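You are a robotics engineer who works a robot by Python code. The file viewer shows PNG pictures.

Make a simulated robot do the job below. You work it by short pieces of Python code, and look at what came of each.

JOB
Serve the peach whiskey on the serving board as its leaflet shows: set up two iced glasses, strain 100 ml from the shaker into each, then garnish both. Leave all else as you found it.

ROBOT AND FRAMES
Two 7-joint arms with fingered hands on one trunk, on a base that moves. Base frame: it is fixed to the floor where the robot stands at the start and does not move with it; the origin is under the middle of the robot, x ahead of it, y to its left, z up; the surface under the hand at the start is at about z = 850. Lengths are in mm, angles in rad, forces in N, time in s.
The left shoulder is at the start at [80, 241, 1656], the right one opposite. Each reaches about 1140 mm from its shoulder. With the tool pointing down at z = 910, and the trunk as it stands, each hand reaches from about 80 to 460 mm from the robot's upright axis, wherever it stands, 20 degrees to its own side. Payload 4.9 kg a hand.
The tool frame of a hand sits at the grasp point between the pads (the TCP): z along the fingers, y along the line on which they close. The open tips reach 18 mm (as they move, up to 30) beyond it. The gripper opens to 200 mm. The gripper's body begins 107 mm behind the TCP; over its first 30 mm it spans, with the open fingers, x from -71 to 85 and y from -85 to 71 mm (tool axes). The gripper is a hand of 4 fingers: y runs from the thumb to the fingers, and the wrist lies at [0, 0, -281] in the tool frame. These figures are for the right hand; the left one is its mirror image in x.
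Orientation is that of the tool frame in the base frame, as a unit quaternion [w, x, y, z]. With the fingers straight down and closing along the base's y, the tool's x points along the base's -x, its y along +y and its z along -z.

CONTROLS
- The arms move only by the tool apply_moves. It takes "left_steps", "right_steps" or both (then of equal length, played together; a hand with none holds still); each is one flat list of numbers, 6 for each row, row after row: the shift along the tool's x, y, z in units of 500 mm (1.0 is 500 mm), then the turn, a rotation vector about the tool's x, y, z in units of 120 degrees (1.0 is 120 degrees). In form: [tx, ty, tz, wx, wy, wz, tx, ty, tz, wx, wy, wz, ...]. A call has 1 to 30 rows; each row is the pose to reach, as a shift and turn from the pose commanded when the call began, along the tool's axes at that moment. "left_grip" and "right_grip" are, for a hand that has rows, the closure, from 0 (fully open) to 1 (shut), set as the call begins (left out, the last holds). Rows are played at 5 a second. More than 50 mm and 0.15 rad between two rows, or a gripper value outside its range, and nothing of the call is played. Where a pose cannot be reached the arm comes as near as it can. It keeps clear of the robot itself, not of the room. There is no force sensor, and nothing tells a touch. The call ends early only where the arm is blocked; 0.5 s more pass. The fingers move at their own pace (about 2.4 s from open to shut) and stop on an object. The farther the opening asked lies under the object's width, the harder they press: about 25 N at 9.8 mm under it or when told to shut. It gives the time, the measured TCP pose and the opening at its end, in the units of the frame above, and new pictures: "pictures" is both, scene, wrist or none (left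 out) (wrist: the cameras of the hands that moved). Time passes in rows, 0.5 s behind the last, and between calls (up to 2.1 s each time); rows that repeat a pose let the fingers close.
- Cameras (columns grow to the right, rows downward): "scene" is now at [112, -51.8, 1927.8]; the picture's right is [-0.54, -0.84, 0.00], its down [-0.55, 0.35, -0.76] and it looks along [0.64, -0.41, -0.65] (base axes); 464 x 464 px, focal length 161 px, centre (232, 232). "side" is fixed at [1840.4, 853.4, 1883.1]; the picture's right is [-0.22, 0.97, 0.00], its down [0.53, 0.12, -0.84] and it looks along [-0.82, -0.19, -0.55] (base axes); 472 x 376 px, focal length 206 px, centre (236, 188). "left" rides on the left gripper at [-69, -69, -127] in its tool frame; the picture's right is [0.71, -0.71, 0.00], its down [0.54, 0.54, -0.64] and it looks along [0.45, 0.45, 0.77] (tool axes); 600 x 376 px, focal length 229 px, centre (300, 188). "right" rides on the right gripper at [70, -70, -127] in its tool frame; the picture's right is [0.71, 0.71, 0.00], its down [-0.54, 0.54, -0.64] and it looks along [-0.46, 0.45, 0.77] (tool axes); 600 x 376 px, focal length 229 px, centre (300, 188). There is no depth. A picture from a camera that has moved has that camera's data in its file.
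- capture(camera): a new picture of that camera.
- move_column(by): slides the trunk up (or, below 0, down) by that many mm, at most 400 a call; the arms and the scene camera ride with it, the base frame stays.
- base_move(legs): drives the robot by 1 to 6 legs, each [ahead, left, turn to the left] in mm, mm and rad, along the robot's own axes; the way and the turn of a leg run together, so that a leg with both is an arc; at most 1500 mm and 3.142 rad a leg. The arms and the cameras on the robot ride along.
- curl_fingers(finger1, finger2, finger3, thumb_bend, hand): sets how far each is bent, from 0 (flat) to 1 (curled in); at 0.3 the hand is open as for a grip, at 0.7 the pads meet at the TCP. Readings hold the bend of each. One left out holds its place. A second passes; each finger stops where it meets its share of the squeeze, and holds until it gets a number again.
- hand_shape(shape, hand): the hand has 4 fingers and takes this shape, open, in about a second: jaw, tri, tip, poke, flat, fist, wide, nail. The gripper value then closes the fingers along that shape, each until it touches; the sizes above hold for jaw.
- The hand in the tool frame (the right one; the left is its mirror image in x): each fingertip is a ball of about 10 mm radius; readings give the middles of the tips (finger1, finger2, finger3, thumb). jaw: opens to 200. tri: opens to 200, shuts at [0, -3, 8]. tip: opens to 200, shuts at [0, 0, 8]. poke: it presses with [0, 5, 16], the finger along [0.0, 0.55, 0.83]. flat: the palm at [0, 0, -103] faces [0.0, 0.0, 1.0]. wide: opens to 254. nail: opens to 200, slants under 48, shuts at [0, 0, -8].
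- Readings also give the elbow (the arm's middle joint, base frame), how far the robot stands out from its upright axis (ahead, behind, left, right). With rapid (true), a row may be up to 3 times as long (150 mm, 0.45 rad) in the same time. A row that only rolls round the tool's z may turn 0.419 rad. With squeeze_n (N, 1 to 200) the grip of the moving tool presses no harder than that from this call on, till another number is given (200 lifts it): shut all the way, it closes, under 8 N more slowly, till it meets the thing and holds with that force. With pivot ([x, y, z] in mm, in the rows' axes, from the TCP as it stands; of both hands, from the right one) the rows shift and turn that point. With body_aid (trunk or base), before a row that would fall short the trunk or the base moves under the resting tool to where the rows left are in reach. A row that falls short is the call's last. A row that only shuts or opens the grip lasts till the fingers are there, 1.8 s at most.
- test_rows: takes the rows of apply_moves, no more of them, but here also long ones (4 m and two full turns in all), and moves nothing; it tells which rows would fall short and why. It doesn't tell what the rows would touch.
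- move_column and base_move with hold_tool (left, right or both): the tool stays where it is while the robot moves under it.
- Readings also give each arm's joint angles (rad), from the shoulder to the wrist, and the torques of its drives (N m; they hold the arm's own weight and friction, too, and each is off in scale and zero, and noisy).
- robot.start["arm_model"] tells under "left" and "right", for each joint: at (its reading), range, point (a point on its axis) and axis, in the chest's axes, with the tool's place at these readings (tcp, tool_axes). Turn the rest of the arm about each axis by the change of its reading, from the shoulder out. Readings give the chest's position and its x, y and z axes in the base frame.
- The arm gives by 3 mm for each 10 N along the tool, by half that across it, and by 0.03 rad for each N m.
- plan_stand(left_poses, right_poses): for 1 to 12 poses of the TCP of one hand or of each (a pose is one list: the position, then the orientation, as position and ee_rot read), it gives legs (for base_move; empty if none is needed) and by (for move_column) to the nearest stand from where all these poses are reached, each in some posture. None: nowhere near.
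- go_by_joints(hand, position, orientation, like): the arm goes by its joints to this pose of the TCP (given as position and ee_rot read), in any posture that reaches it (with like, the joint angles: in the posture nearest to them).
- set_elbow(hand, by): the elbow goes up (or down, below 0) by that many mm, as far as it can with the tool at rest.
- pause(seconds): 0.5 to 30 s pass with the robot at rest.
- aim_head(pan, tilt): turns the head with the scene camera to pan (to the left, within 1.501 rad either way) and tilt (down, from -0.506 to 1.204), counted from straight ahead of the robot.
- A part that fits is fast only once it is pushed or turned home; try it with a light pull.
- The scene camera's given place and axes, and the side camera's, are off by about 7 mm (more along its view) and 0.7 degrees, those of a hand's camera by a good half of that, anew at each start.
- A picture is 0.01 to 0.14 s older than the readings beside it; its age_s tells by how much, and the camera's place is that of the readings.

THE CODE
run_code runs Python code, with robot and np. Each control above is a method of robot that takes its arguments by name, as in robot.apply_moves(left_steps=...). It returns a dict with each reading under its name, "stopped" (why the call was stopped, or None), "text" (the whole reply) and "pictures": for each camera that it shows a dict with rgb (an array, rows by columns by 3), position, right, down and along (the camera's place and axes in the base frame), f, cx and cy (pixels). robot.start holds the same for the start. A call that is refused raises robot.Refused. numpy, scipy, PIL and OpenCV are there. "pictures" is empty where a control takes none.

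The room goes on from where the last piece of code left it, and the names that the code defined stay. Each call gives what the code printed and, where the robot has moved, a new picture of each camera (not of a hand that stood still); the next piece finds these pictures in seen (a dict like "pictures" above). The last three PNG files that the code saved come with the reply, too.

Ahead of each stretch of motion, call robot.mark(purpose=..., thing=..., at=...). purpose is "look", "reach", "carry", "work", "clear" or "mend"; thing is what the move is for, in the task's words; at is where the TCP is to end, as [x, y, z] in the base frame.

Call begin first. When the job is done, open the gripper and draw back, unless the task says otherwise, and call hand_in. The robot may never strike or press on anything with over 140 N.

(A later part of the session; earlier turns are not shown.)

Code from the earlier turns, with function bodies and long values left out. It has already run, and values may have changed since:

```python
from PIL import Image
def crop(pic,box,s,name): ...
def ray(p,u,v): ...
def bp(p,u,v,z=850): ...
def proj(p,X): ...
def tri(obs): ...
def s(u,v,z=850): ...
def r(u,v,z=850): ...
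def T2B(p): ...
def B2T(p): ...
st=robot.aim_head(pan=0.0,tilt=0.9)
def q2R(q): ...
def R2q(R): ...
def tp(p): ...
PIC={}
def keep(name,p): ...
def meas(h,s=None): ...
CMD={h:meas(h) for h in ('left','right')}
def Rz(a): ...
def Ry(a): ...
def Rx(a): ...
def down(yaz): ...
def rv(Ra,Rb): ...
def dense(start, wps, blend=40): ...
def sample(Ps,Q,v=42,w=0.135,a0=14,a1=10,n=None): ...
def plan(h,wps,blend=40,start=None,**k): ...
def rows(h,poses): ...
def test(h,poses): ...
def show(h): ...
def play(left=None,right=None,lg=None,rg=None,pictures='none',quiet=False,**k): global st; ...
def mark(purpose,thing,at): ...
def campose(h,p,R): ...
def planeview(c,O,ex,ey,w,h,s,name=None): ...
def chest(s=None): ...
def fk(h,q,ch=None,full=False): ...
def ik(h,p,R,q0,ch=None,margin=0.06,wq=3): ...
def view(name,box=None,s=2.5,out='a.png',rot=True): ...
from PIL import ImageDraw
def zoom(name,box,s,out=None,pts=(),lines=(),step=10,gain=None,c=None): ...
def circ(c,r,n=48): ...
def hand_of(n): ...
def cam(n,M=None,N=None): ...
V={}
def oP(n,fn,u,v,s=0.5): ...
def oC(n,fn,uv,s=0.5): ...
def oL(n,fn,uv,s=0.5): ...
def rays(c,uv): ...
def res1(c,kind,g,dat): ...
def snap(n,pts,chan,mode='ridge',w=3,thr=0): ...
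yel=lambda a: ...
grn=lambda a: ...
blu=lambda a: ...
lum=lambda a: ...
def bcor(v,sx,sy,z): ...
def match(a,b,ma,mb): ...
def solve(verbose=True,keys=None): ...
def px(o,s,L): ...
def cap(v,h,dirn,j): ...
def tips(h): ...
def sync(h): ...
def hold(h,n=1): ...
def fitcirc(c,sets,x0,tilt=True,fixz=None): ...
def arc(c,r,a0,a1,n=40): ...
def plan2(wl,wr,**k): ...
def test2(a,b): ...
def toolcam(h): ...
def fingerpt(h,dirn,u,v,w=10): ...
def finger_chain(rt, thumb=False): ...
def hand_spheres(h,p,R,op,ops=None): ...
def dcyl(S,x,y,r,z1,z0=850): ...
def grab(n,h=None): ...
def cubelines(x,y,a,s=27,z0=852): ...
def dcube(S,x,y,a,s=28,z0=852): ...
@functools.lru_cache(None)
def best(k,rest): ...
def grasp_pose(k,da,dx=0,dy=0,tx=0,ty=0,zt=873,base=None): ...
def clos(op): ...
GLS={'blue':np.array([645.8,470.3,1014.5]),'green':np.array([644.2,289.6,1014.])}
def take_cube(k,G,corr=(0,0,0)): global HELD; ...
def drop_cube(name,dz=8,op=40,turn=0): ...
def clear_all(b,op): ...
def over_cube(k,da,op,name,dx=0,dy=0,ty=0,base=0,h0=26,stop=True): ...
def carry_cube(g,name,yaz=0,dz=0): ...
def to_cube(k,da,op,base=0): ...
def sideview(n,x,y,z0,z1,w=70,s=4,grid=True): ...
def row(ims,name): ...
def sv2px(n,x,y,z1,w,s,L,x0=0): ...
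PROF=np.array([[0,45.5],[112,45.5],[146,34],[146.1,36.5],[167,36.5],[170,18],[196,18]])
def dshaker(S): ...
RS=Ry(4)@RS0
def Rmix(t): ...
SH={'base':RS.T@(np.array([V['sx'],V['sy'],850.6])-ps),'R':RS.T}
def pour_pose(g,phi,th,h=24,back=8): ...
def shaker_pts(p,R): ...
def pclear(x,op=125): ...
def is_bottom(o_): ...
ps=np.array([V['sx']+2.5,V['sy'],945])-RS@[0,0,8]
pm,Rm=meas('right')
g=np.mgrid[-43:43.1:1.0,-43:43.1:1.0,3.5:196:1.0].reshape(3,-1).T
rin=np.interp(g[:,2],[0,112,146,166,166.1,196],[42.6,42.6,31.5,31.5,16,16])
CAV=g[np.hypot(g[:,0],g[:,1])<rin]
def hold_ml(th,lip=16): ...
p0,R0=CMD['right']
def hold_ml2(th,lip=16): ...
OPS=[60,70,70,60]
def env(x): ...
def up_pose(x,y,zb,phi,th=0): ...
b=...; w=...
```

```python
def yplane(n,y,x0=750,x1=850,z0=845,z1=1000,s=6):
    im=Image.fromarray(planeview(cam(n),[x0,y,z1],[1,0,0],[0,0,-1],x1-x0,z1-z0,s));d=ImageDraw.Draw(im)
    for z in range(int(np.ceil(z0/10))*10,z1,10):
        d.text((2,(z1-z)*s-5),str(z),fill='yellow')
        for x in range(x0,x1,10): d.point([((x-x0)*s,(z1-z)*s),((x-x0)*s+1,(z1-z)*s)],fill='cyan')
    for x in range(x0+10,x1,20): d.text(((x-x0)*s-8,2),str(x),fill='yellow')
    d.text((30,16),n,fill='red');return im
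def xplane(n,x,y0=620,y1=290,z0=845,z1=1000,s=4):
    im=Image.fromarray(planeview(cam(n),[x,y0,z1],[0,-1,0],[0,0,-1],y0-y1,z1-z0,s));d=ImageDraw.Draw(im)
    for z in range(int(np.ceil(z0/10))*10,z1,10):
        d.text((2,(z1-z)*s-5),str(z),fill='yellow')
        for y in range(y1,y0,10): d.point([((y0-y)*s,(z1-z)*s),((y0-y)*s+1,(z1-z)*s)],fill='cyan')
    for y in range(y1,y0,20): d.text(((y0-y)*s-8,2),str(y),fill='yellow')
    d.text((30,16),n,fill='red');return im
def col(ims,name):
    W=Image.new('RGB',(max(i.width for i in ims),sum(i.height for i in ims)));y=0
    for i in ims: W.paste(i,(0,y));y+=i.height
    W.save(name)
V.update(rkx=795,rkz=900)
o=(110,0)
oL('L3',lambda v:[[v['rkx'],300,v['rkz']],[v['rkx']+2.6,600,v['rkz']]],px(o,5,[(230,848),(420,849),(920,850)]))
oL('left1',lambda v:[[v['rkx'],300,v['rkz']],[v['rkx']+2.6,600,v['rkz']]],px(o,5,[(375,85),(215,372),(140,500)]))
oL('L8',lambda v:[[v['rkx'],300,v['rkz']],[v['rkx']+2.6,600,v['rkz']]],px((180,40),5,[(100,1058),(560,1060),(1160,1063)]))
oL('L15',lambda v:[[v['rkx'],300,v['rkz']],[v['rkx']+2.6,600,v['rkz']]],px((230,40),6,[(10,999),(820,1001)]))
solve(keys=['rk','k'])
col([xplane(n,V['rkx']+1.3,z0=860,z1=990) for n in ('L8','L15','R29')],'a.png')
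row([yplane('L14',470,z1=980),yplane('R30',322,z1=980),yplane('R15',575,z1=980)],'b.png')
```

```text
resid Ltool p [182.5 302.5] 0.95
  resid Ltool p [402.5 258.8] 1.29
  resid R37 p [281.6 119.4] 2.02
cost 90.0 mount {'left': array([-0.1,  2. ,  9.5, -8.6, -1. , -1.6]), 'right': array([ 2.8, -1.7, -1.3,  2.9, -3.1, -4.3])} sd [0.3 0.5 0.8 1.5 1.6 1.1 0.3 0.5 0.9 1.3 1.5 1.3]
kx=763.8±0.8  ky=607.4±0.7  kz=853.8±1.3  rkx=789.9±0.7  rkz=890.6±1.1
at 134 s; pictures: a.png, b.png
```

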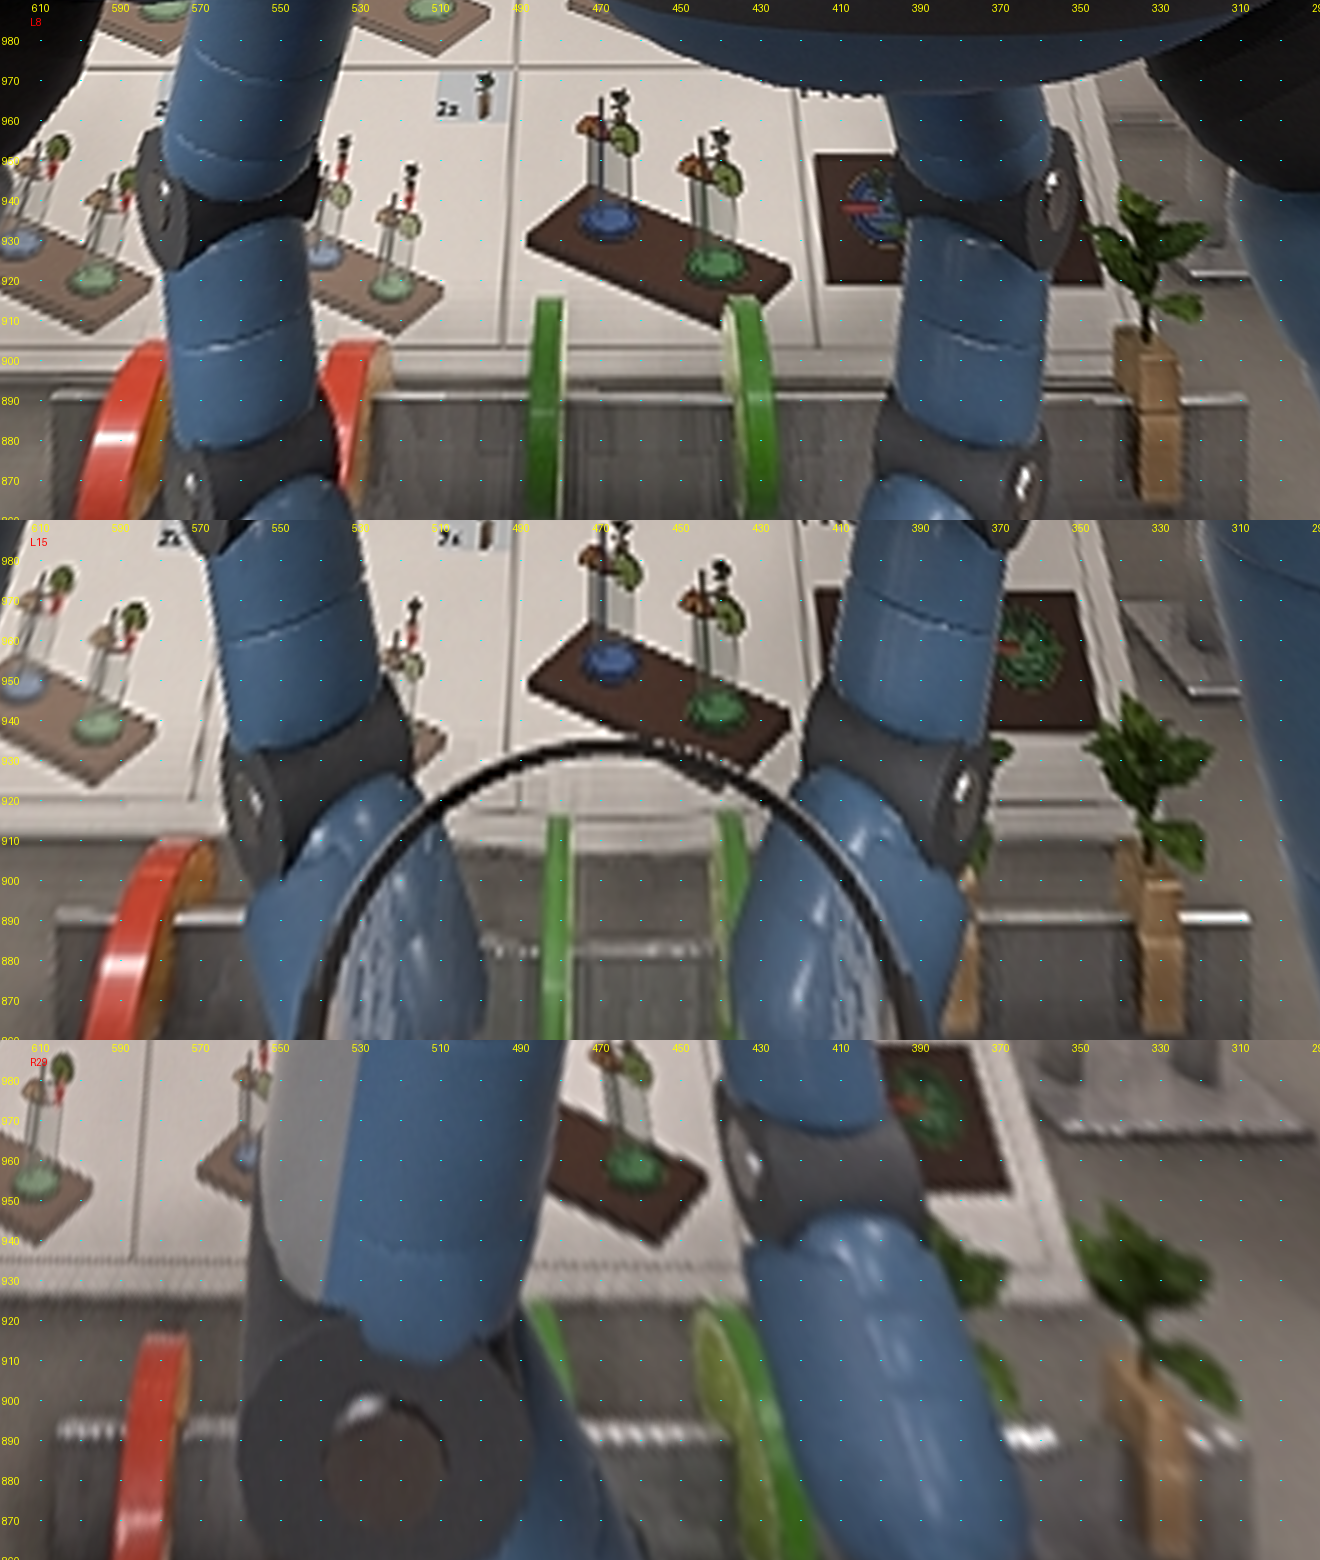

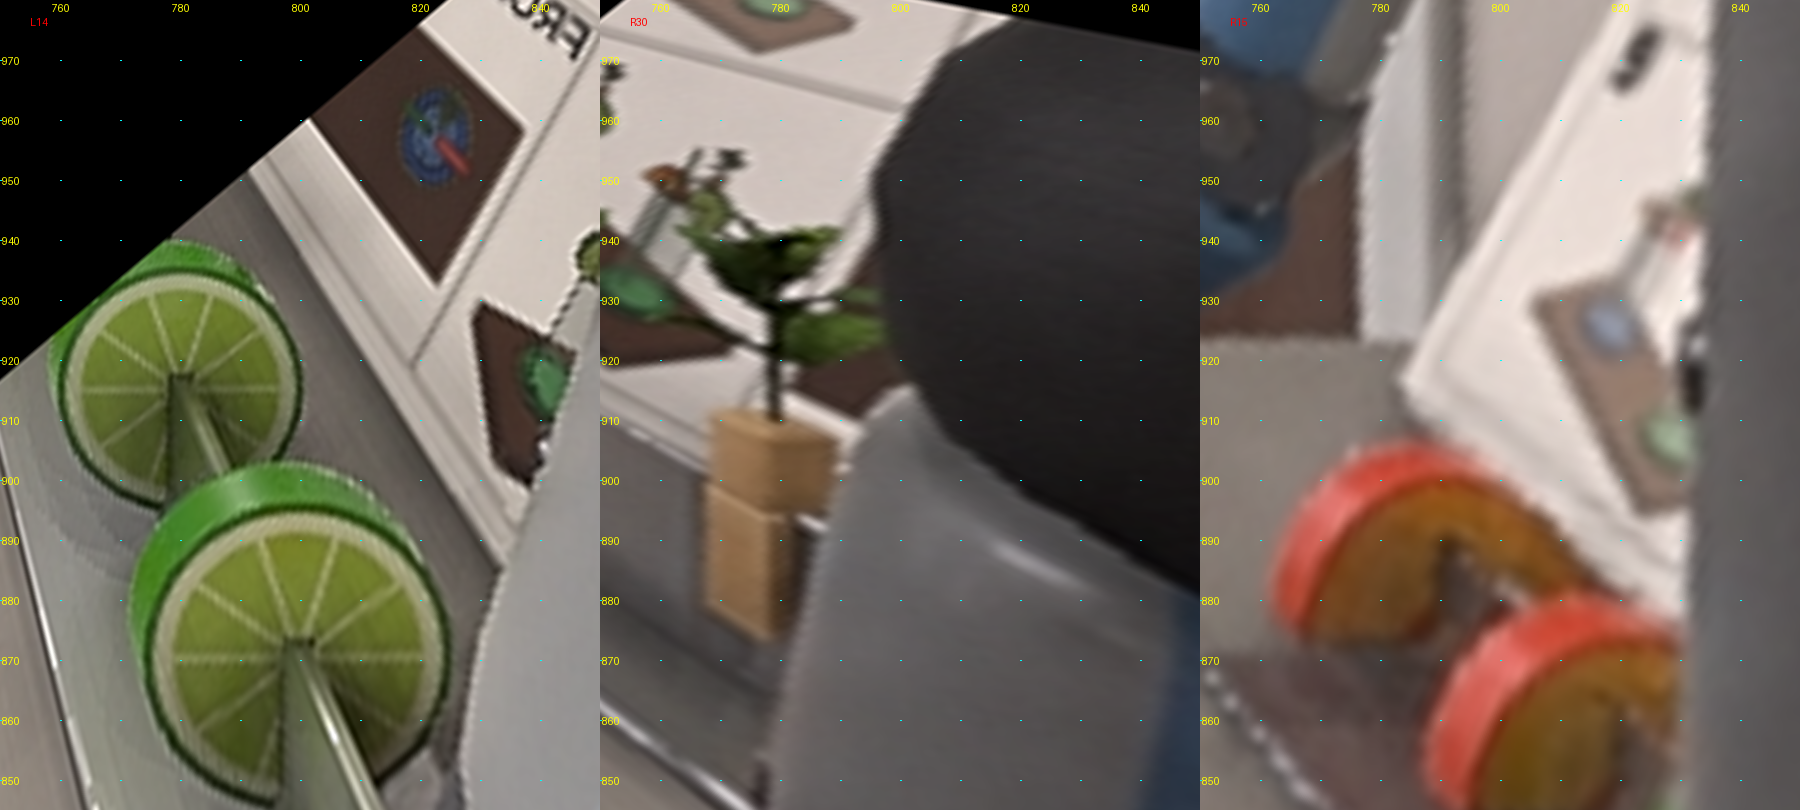

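```python
PHI=178
p0,R0=CMD['right']
w=[(p0+[0,0,60],R0),(np.array([795,150,1050.]),Rz(22)@Rx(-12)@R0),pour_pose('green',PHI-25,45,h=88,back=45),pour_pose('green',PHI,66,h=55,back=18),pour_pose('green',PHI,80,h=36,back=10)]
b=plan('right',w,blend=40,v=24,w=0.1,a0=5,a1=3);o=test('right',b);print(len(b))
def shaker_lines(p,R):
    L=[];t=np.radians(np.arange(0,360,10))
    for z,r_ in PROF[[0,1,3,4,6]]: L.append(p+(np.c_[r_*np.cos(t),r_*np.sin(t),0*t+z]@SH['R'].T+SH['base'])@R.T)
    return L
def tilt_now():
    p,R=meas('right');a=R@SH['R'][:,2];top=p+R@(SH['base']+SH['R']@[0,0,196]);d=np.array([0,0,-1.]);d-=a*(d@a);d/=np.linalg.norm(d)
    return np.degrees(np.arccos(a[2])),top+17.5*d
if 'short' not in o['text']:
    mark('carry','shaker',b[-1][0])
    play(right=b,pictures='wrist');grab('R40');grab('L40');print(tips('right'),tilt_now())
    zoom('L40',(230,170,380,320),7,'a.png',c=cam('L40'),lines=shaker_lines(*meas('right'))+[circ(GLS['green'],29.6)])
    zoom('R40',(0,0,600,376),2.4,'b.png',c=cam('R40'),lines=shaker_lines(*meas('right'))+[circ(GLS['green'],29.6)],step=50)
```

```text
every row is in reach
right fingertips at the last pose, as now bent (base frame): [[750.0, -208.0, 1099.0], [815.0, -270.0, 1094.0], [799.0, -258.0, 991.0], [739.0, -201.0, 1016.0]]
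29
right at [ 754.1  280.4 1048.3] err [-0.2  1.  -0.7] rot err(deg) [-0.1  0.3  0.3] open 104.2 jaw q [-0.54, 0.26, 1.07, 1.1, -1.94, 1.88, 2.17] elbow [ 375.7  147.6 1230.5] t 141.5
right tips tool [[58.7, 1.2, 7.5], [2.2, 72.5, 7.7], [-69.3, -2.3, 7.8], [0.2, -55.5, 6.7]] bend [0.51, 0.45, 0.47, 0.51]
[[ 722.4  291.9 1096.9]
 [ 812.7  283.1 1091.6]
 [ 792.4  283.4  990.1]
 [ 709.3  291.  1016.5]] (np.float64(79.67488465093449), array([ 653.9,  289.8, 1050.8]))
at 142 s; pictures: scene, right, side, a.png, b.png
```

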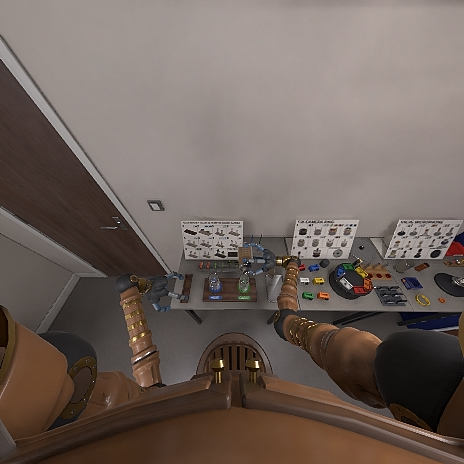

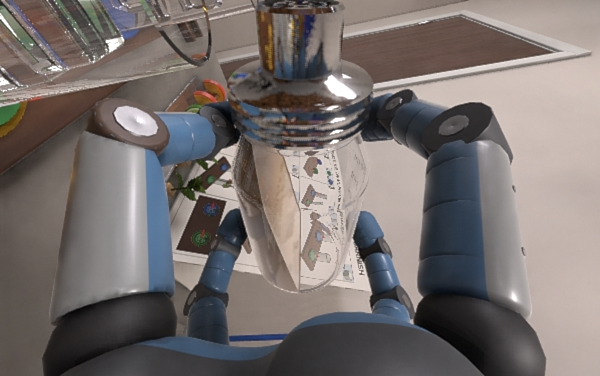

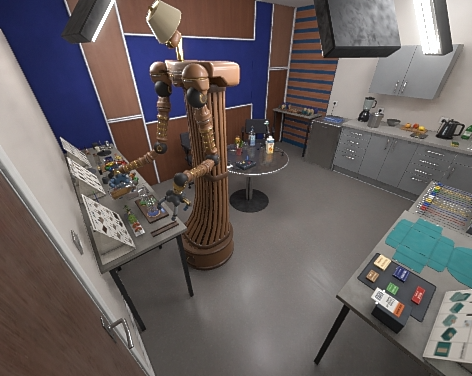

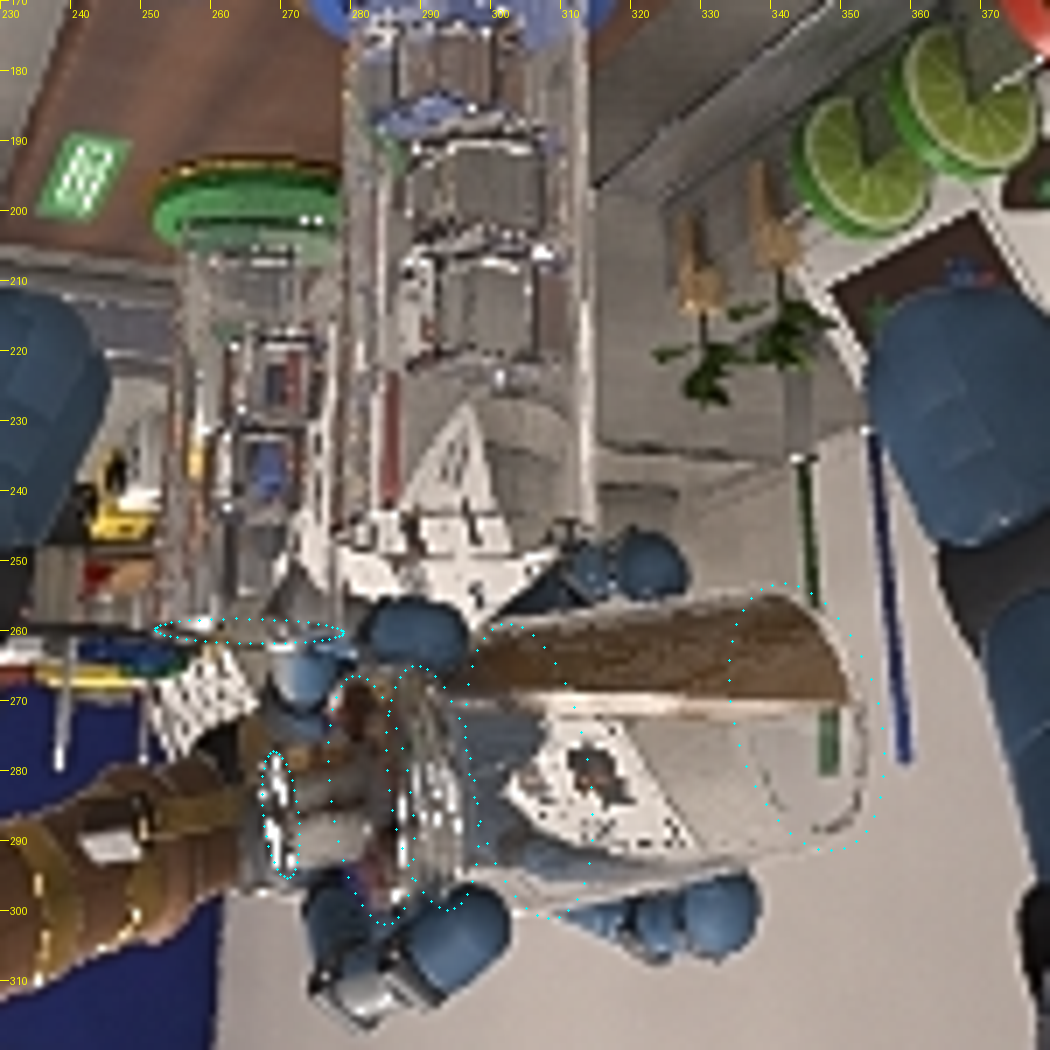

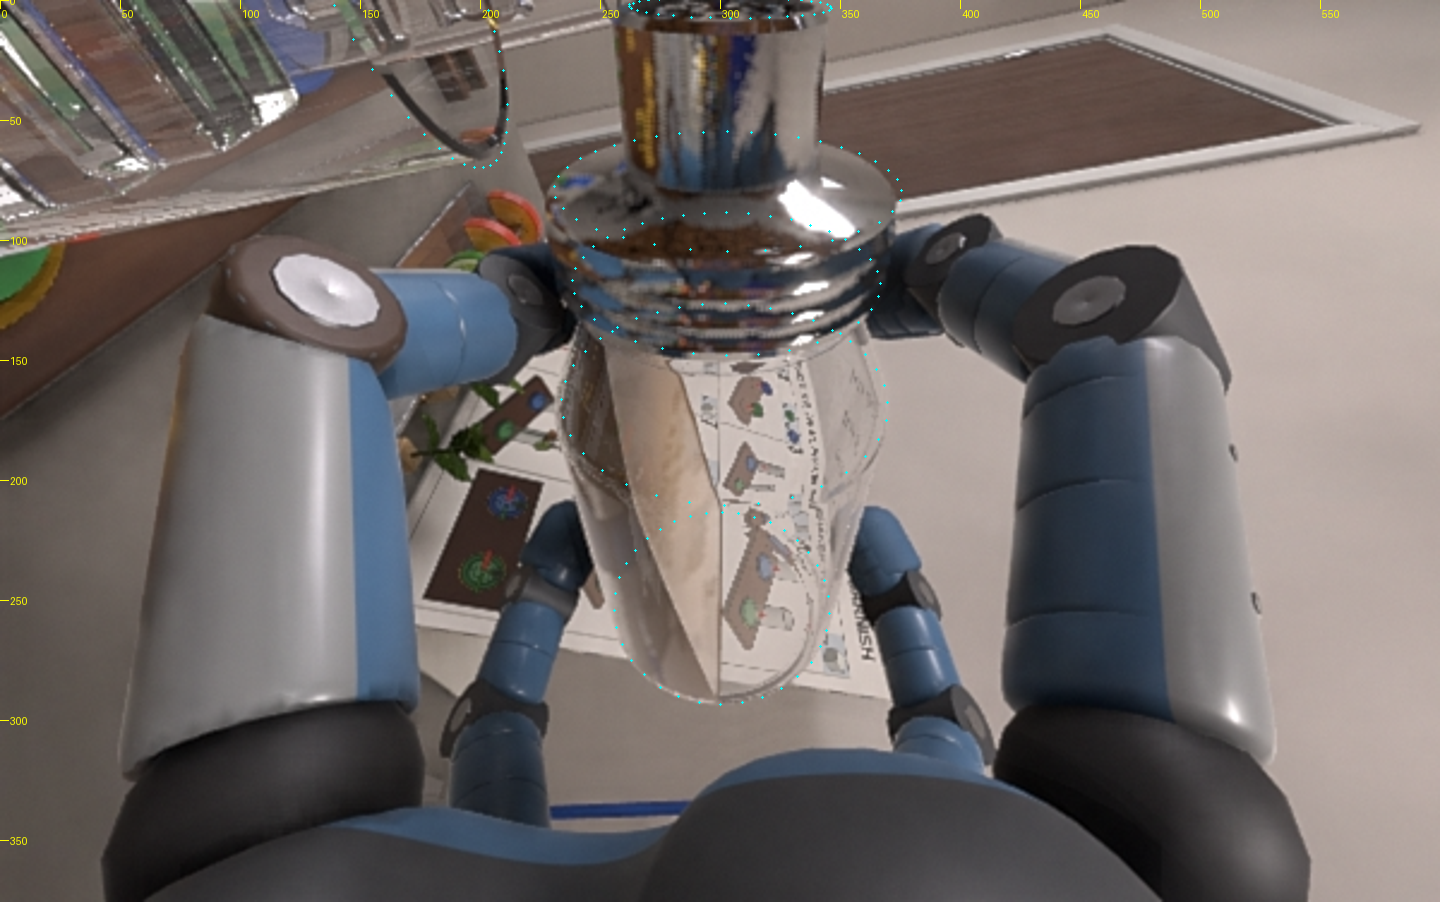

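```python
POUR={'th':80.,'n':0};LOG=[]
def hh(th): return float(np.interp(th,[80,88,95,105,120],[36,29,25,22,20]))
def look_pour(g,s=7):
    POUR['n']+=1;n='p%d'%POUR['n'];grab('L'+n);grab('R'+n);t,lip=tilt_now();print(n,'t',st['time'],'tilt %.2f'%t,'lip',lip-GLS[g]);LOG.append((n,st['time'],POUR['th'],t))
    a=sideview('L'+n,*GLS[g][:2],865,1085,w=55,s=4.5);b=Image.fromarray(PIC['R'+n]['rgb']).crop((0,0,400,310)).resize((1280,992),Image.BICUBIC)
    row([a,b],'a.png')
def pour_to(g,th,rate=1.2,wait=0,look=True):
    t0=POUR['th'];n=max(1,int(np.ceil(abs(th-t0)/rate)))
    b=[pour_pose(g,PHI,t,hh(t),10) for t in np.linspace(t0,th,n+1)[1:]];b+=[b[-1]]*wait
    o=robot.test_rows(right_steps=rows('right',b[:30]))
    if 'short' in o['text']: print(o['text']);raise RuntimeError
    mark('work','strain the shaker into the %s glass'%g,b[-1][0])
    play(right=b,pictures='wrist',quiet=True);POUR['th']=th
    if look: look_pour(g)
pour_to('green',88,rate=1.6)
```

```text
p1 t 143.0 tilt 88.02 lip [ 8.3 -0.8 28.4]
at 143 s; pictures: scene, right, side, a.png
```

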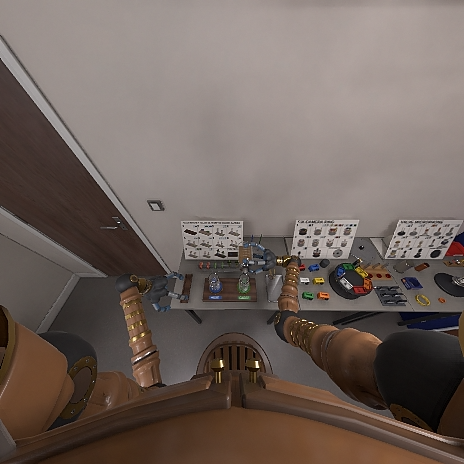

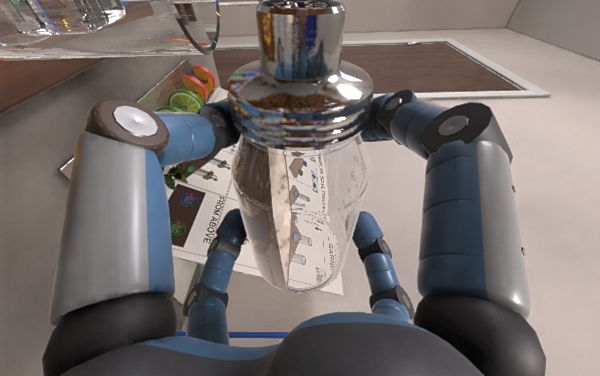

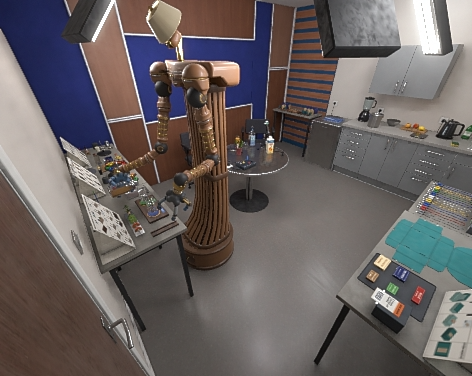

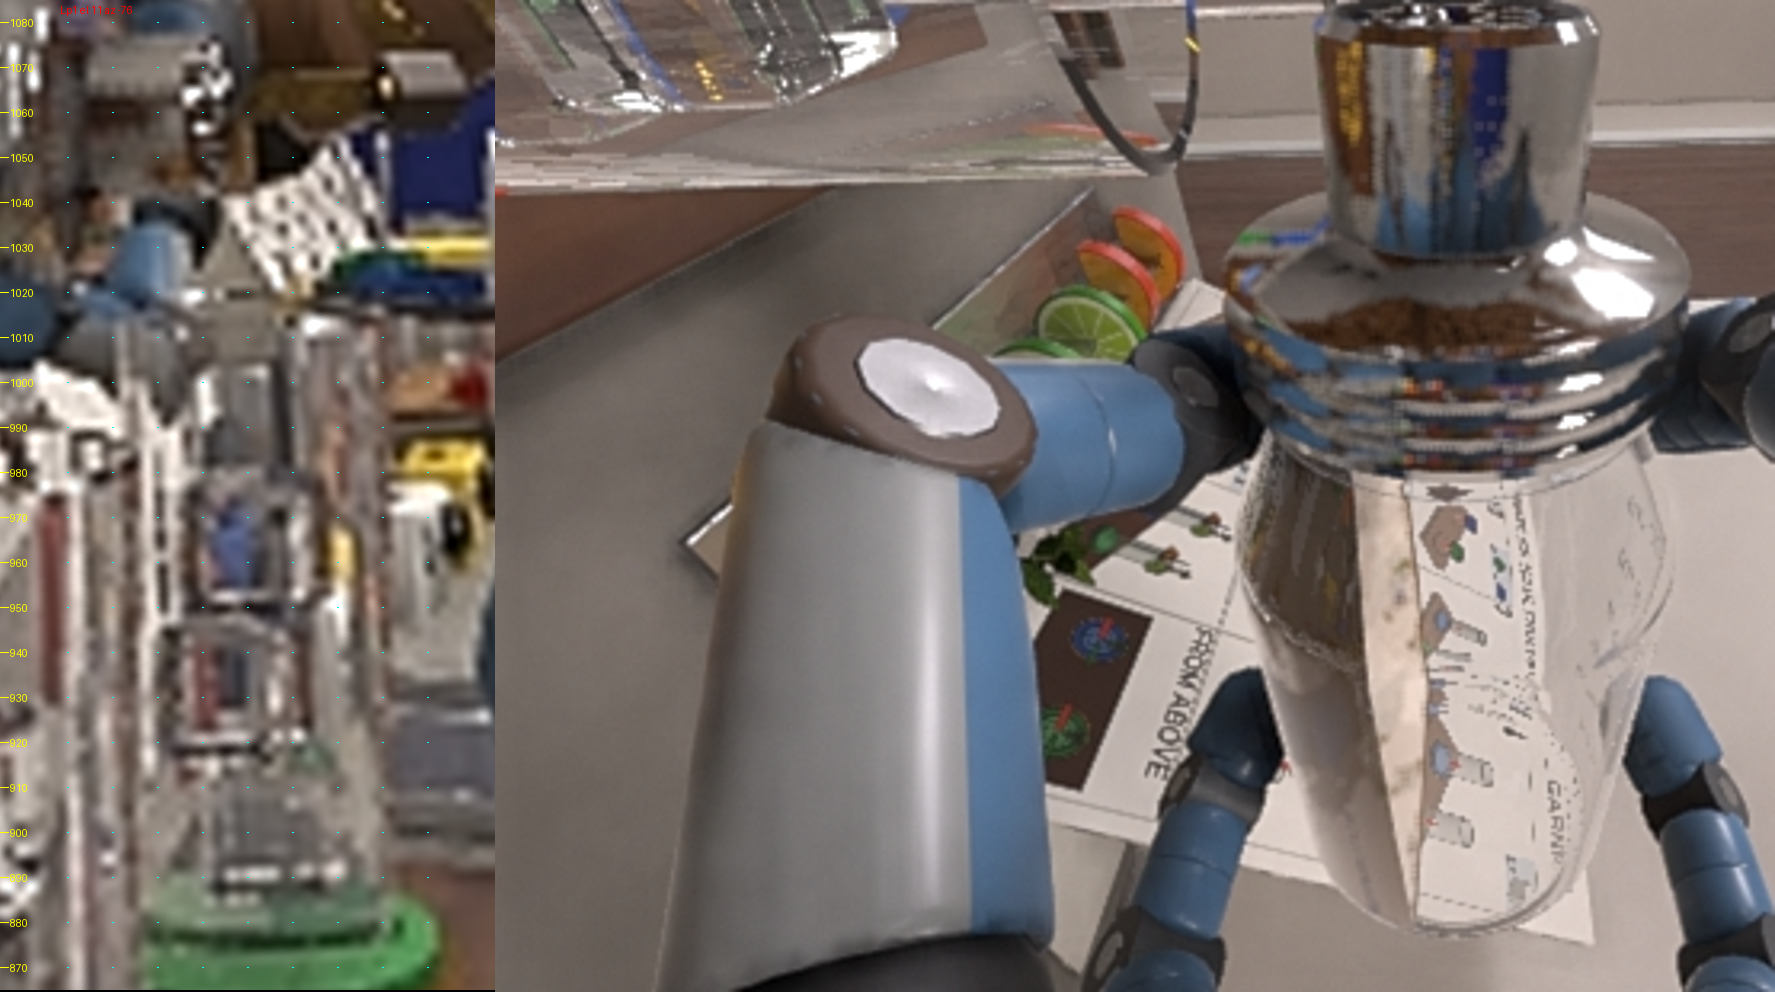

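```python
pour_to('green',91.5,rate=0.9,wait=2)
```

```text
p2 t 144.7 tilt 91.36 lip [10.1 -0.9 27.2]
at 145 s; pictures: scene, right, side, a.png
```

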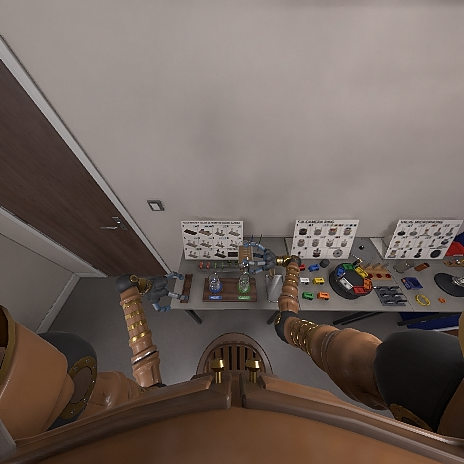

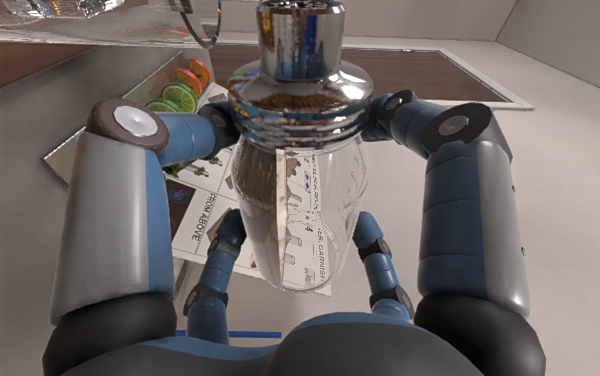

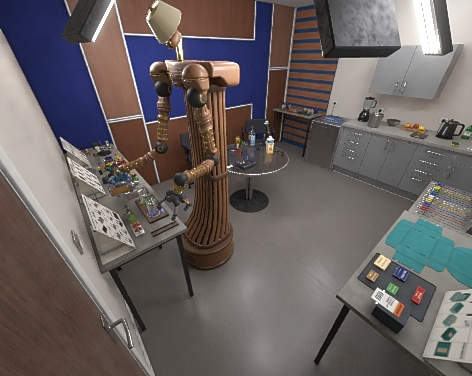

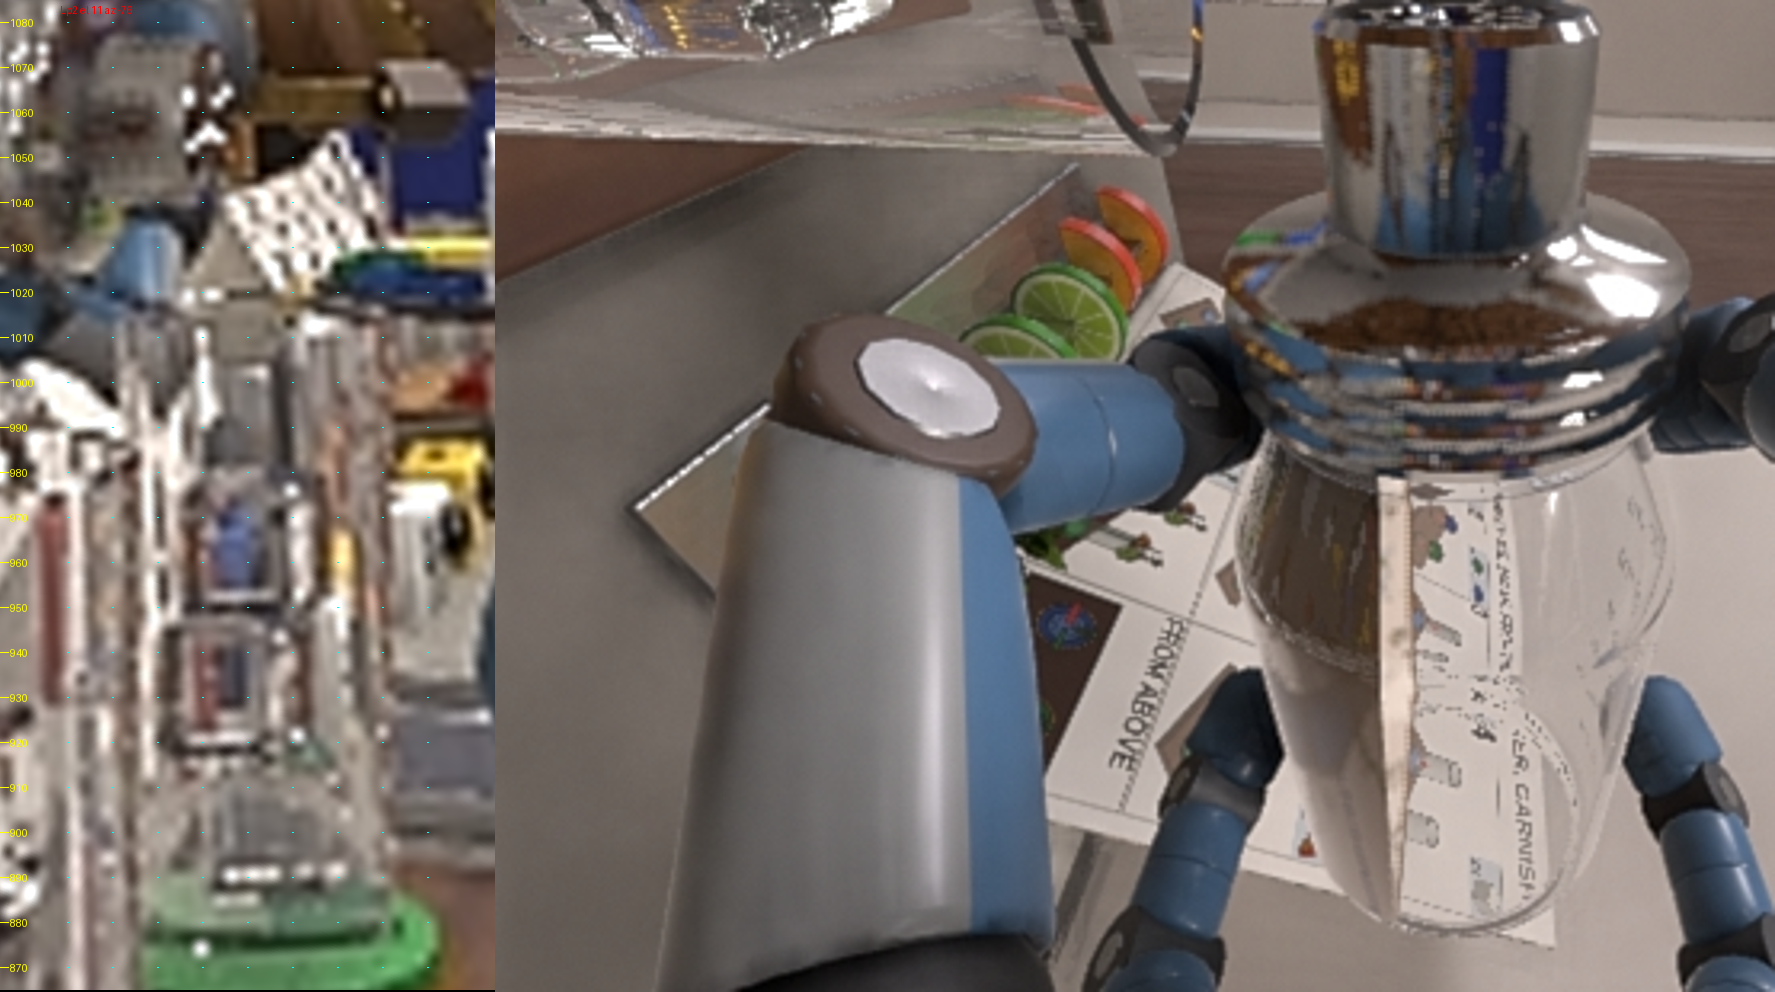

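```python
pour_to('green',94,rate=0.8,wait=2)
```

```text
p3 t 146.4 tilt 93.55 lip [ 8.3 -1.6 25.5]
at 146 s; pictures: scene, side, a.png
```

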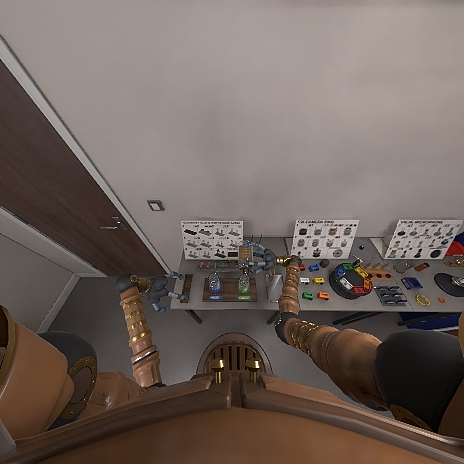

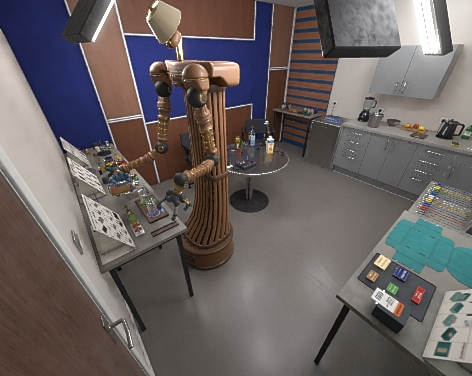

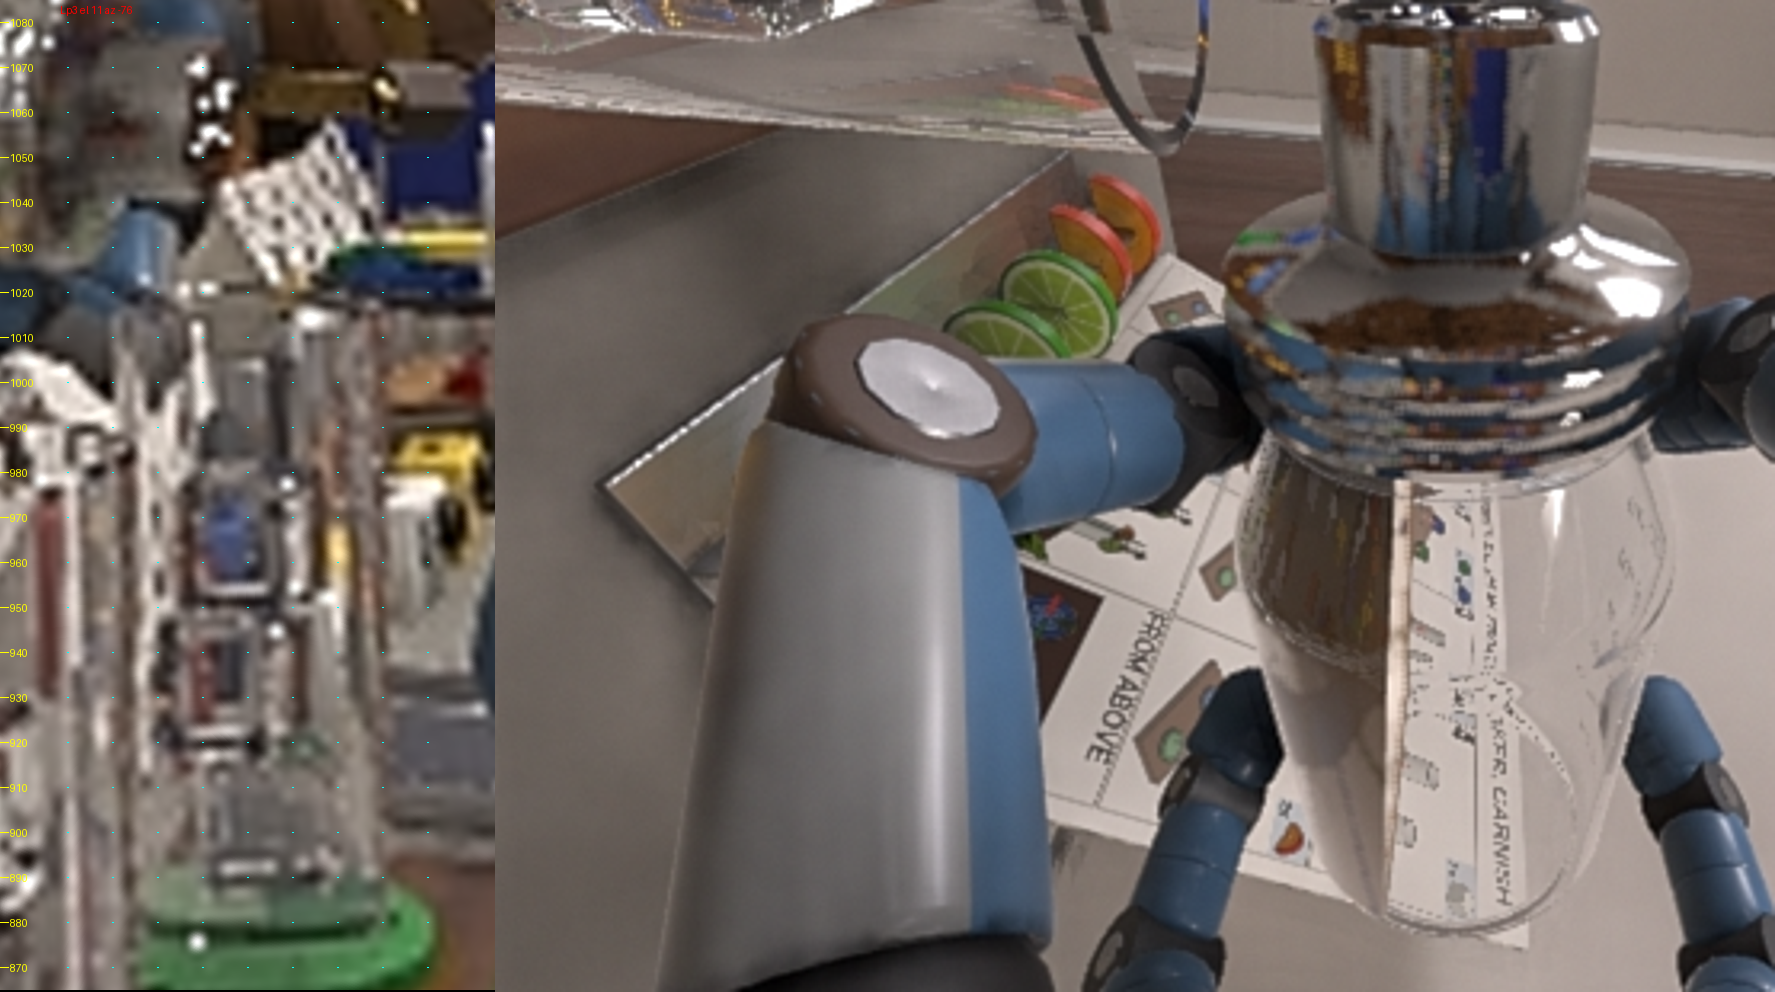

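```python
pour_to('green',97,rate=0.8,wait=1)
```

```text
p4 t 147.9 tilt 96.72 lip [ 9.3  0.2 23.7]
at 148 s; pictures: scene, right, side, a.png
```

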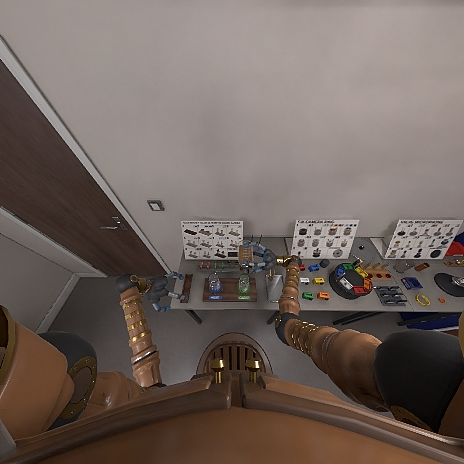

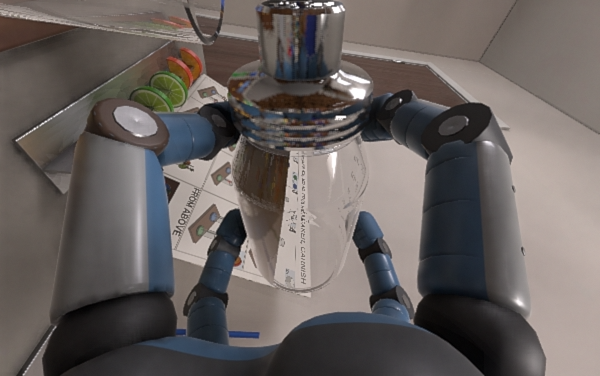

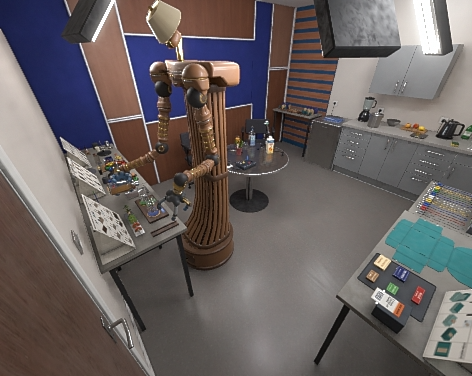

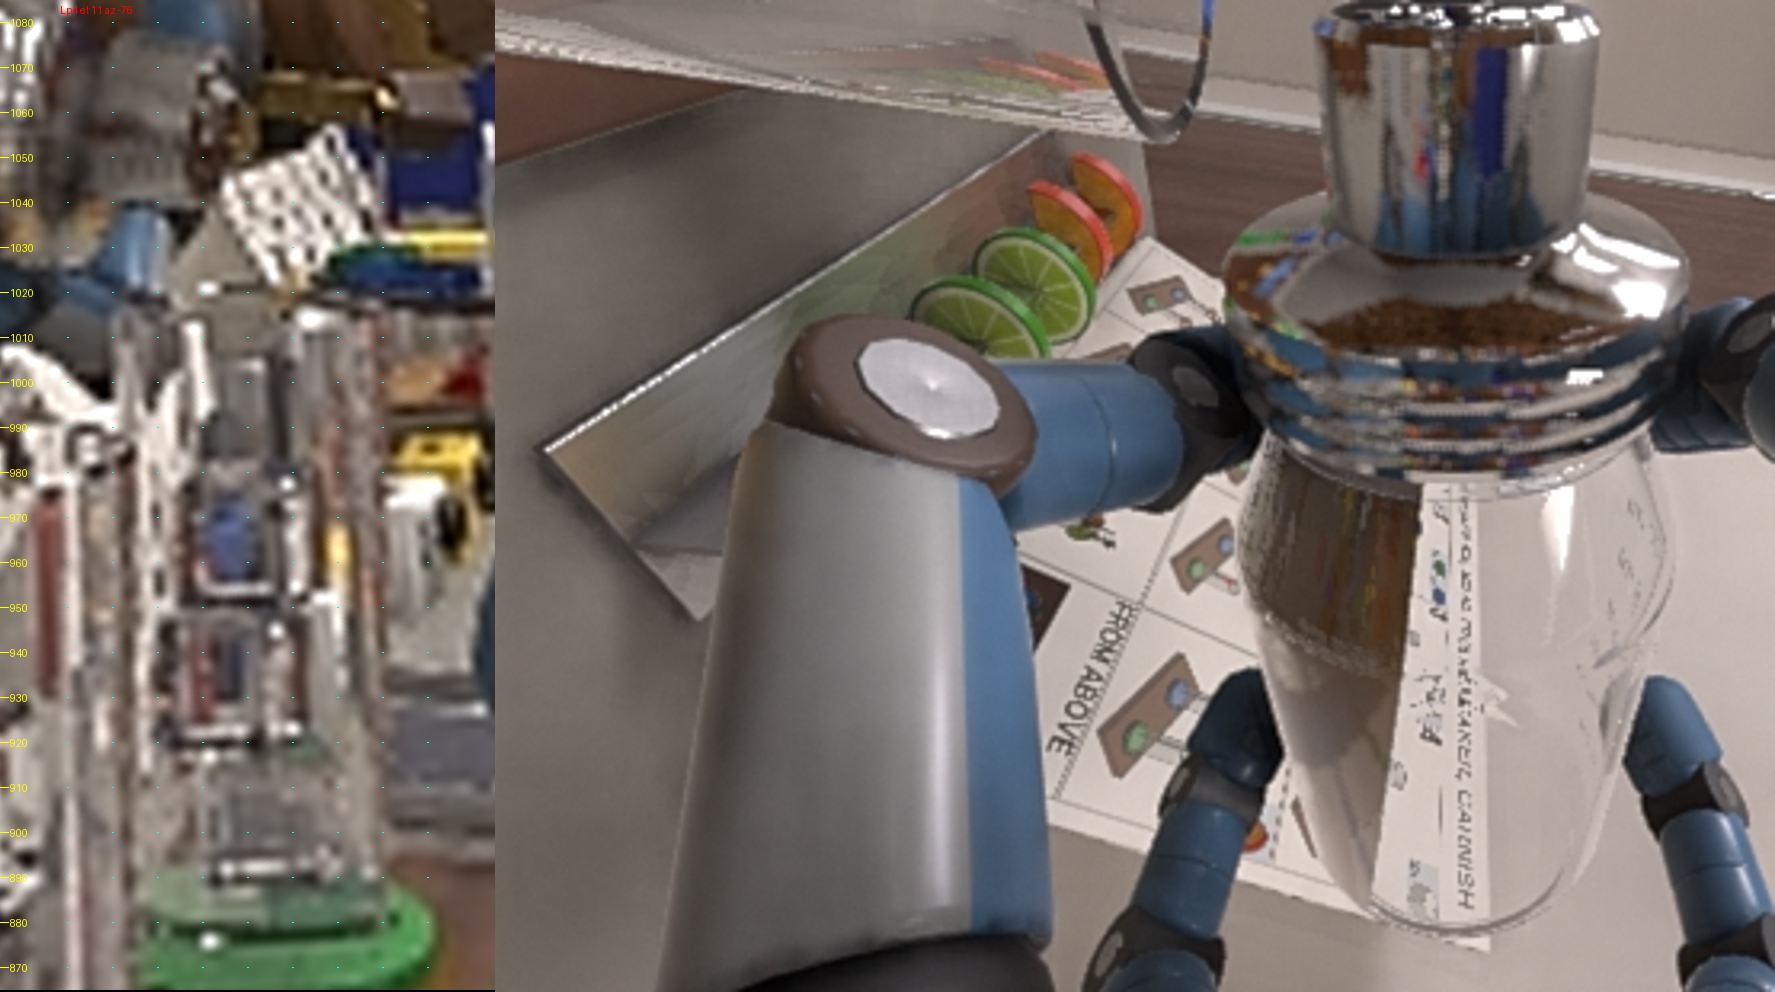

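```python
pour_to('green',101,rate=1.0,wait=1)
```

```text
p5 t 149.4 tilt 100.94 lip [ 9.  -0.2 22.2]
at 150 s; pictures: scene, right, side, a.png
```

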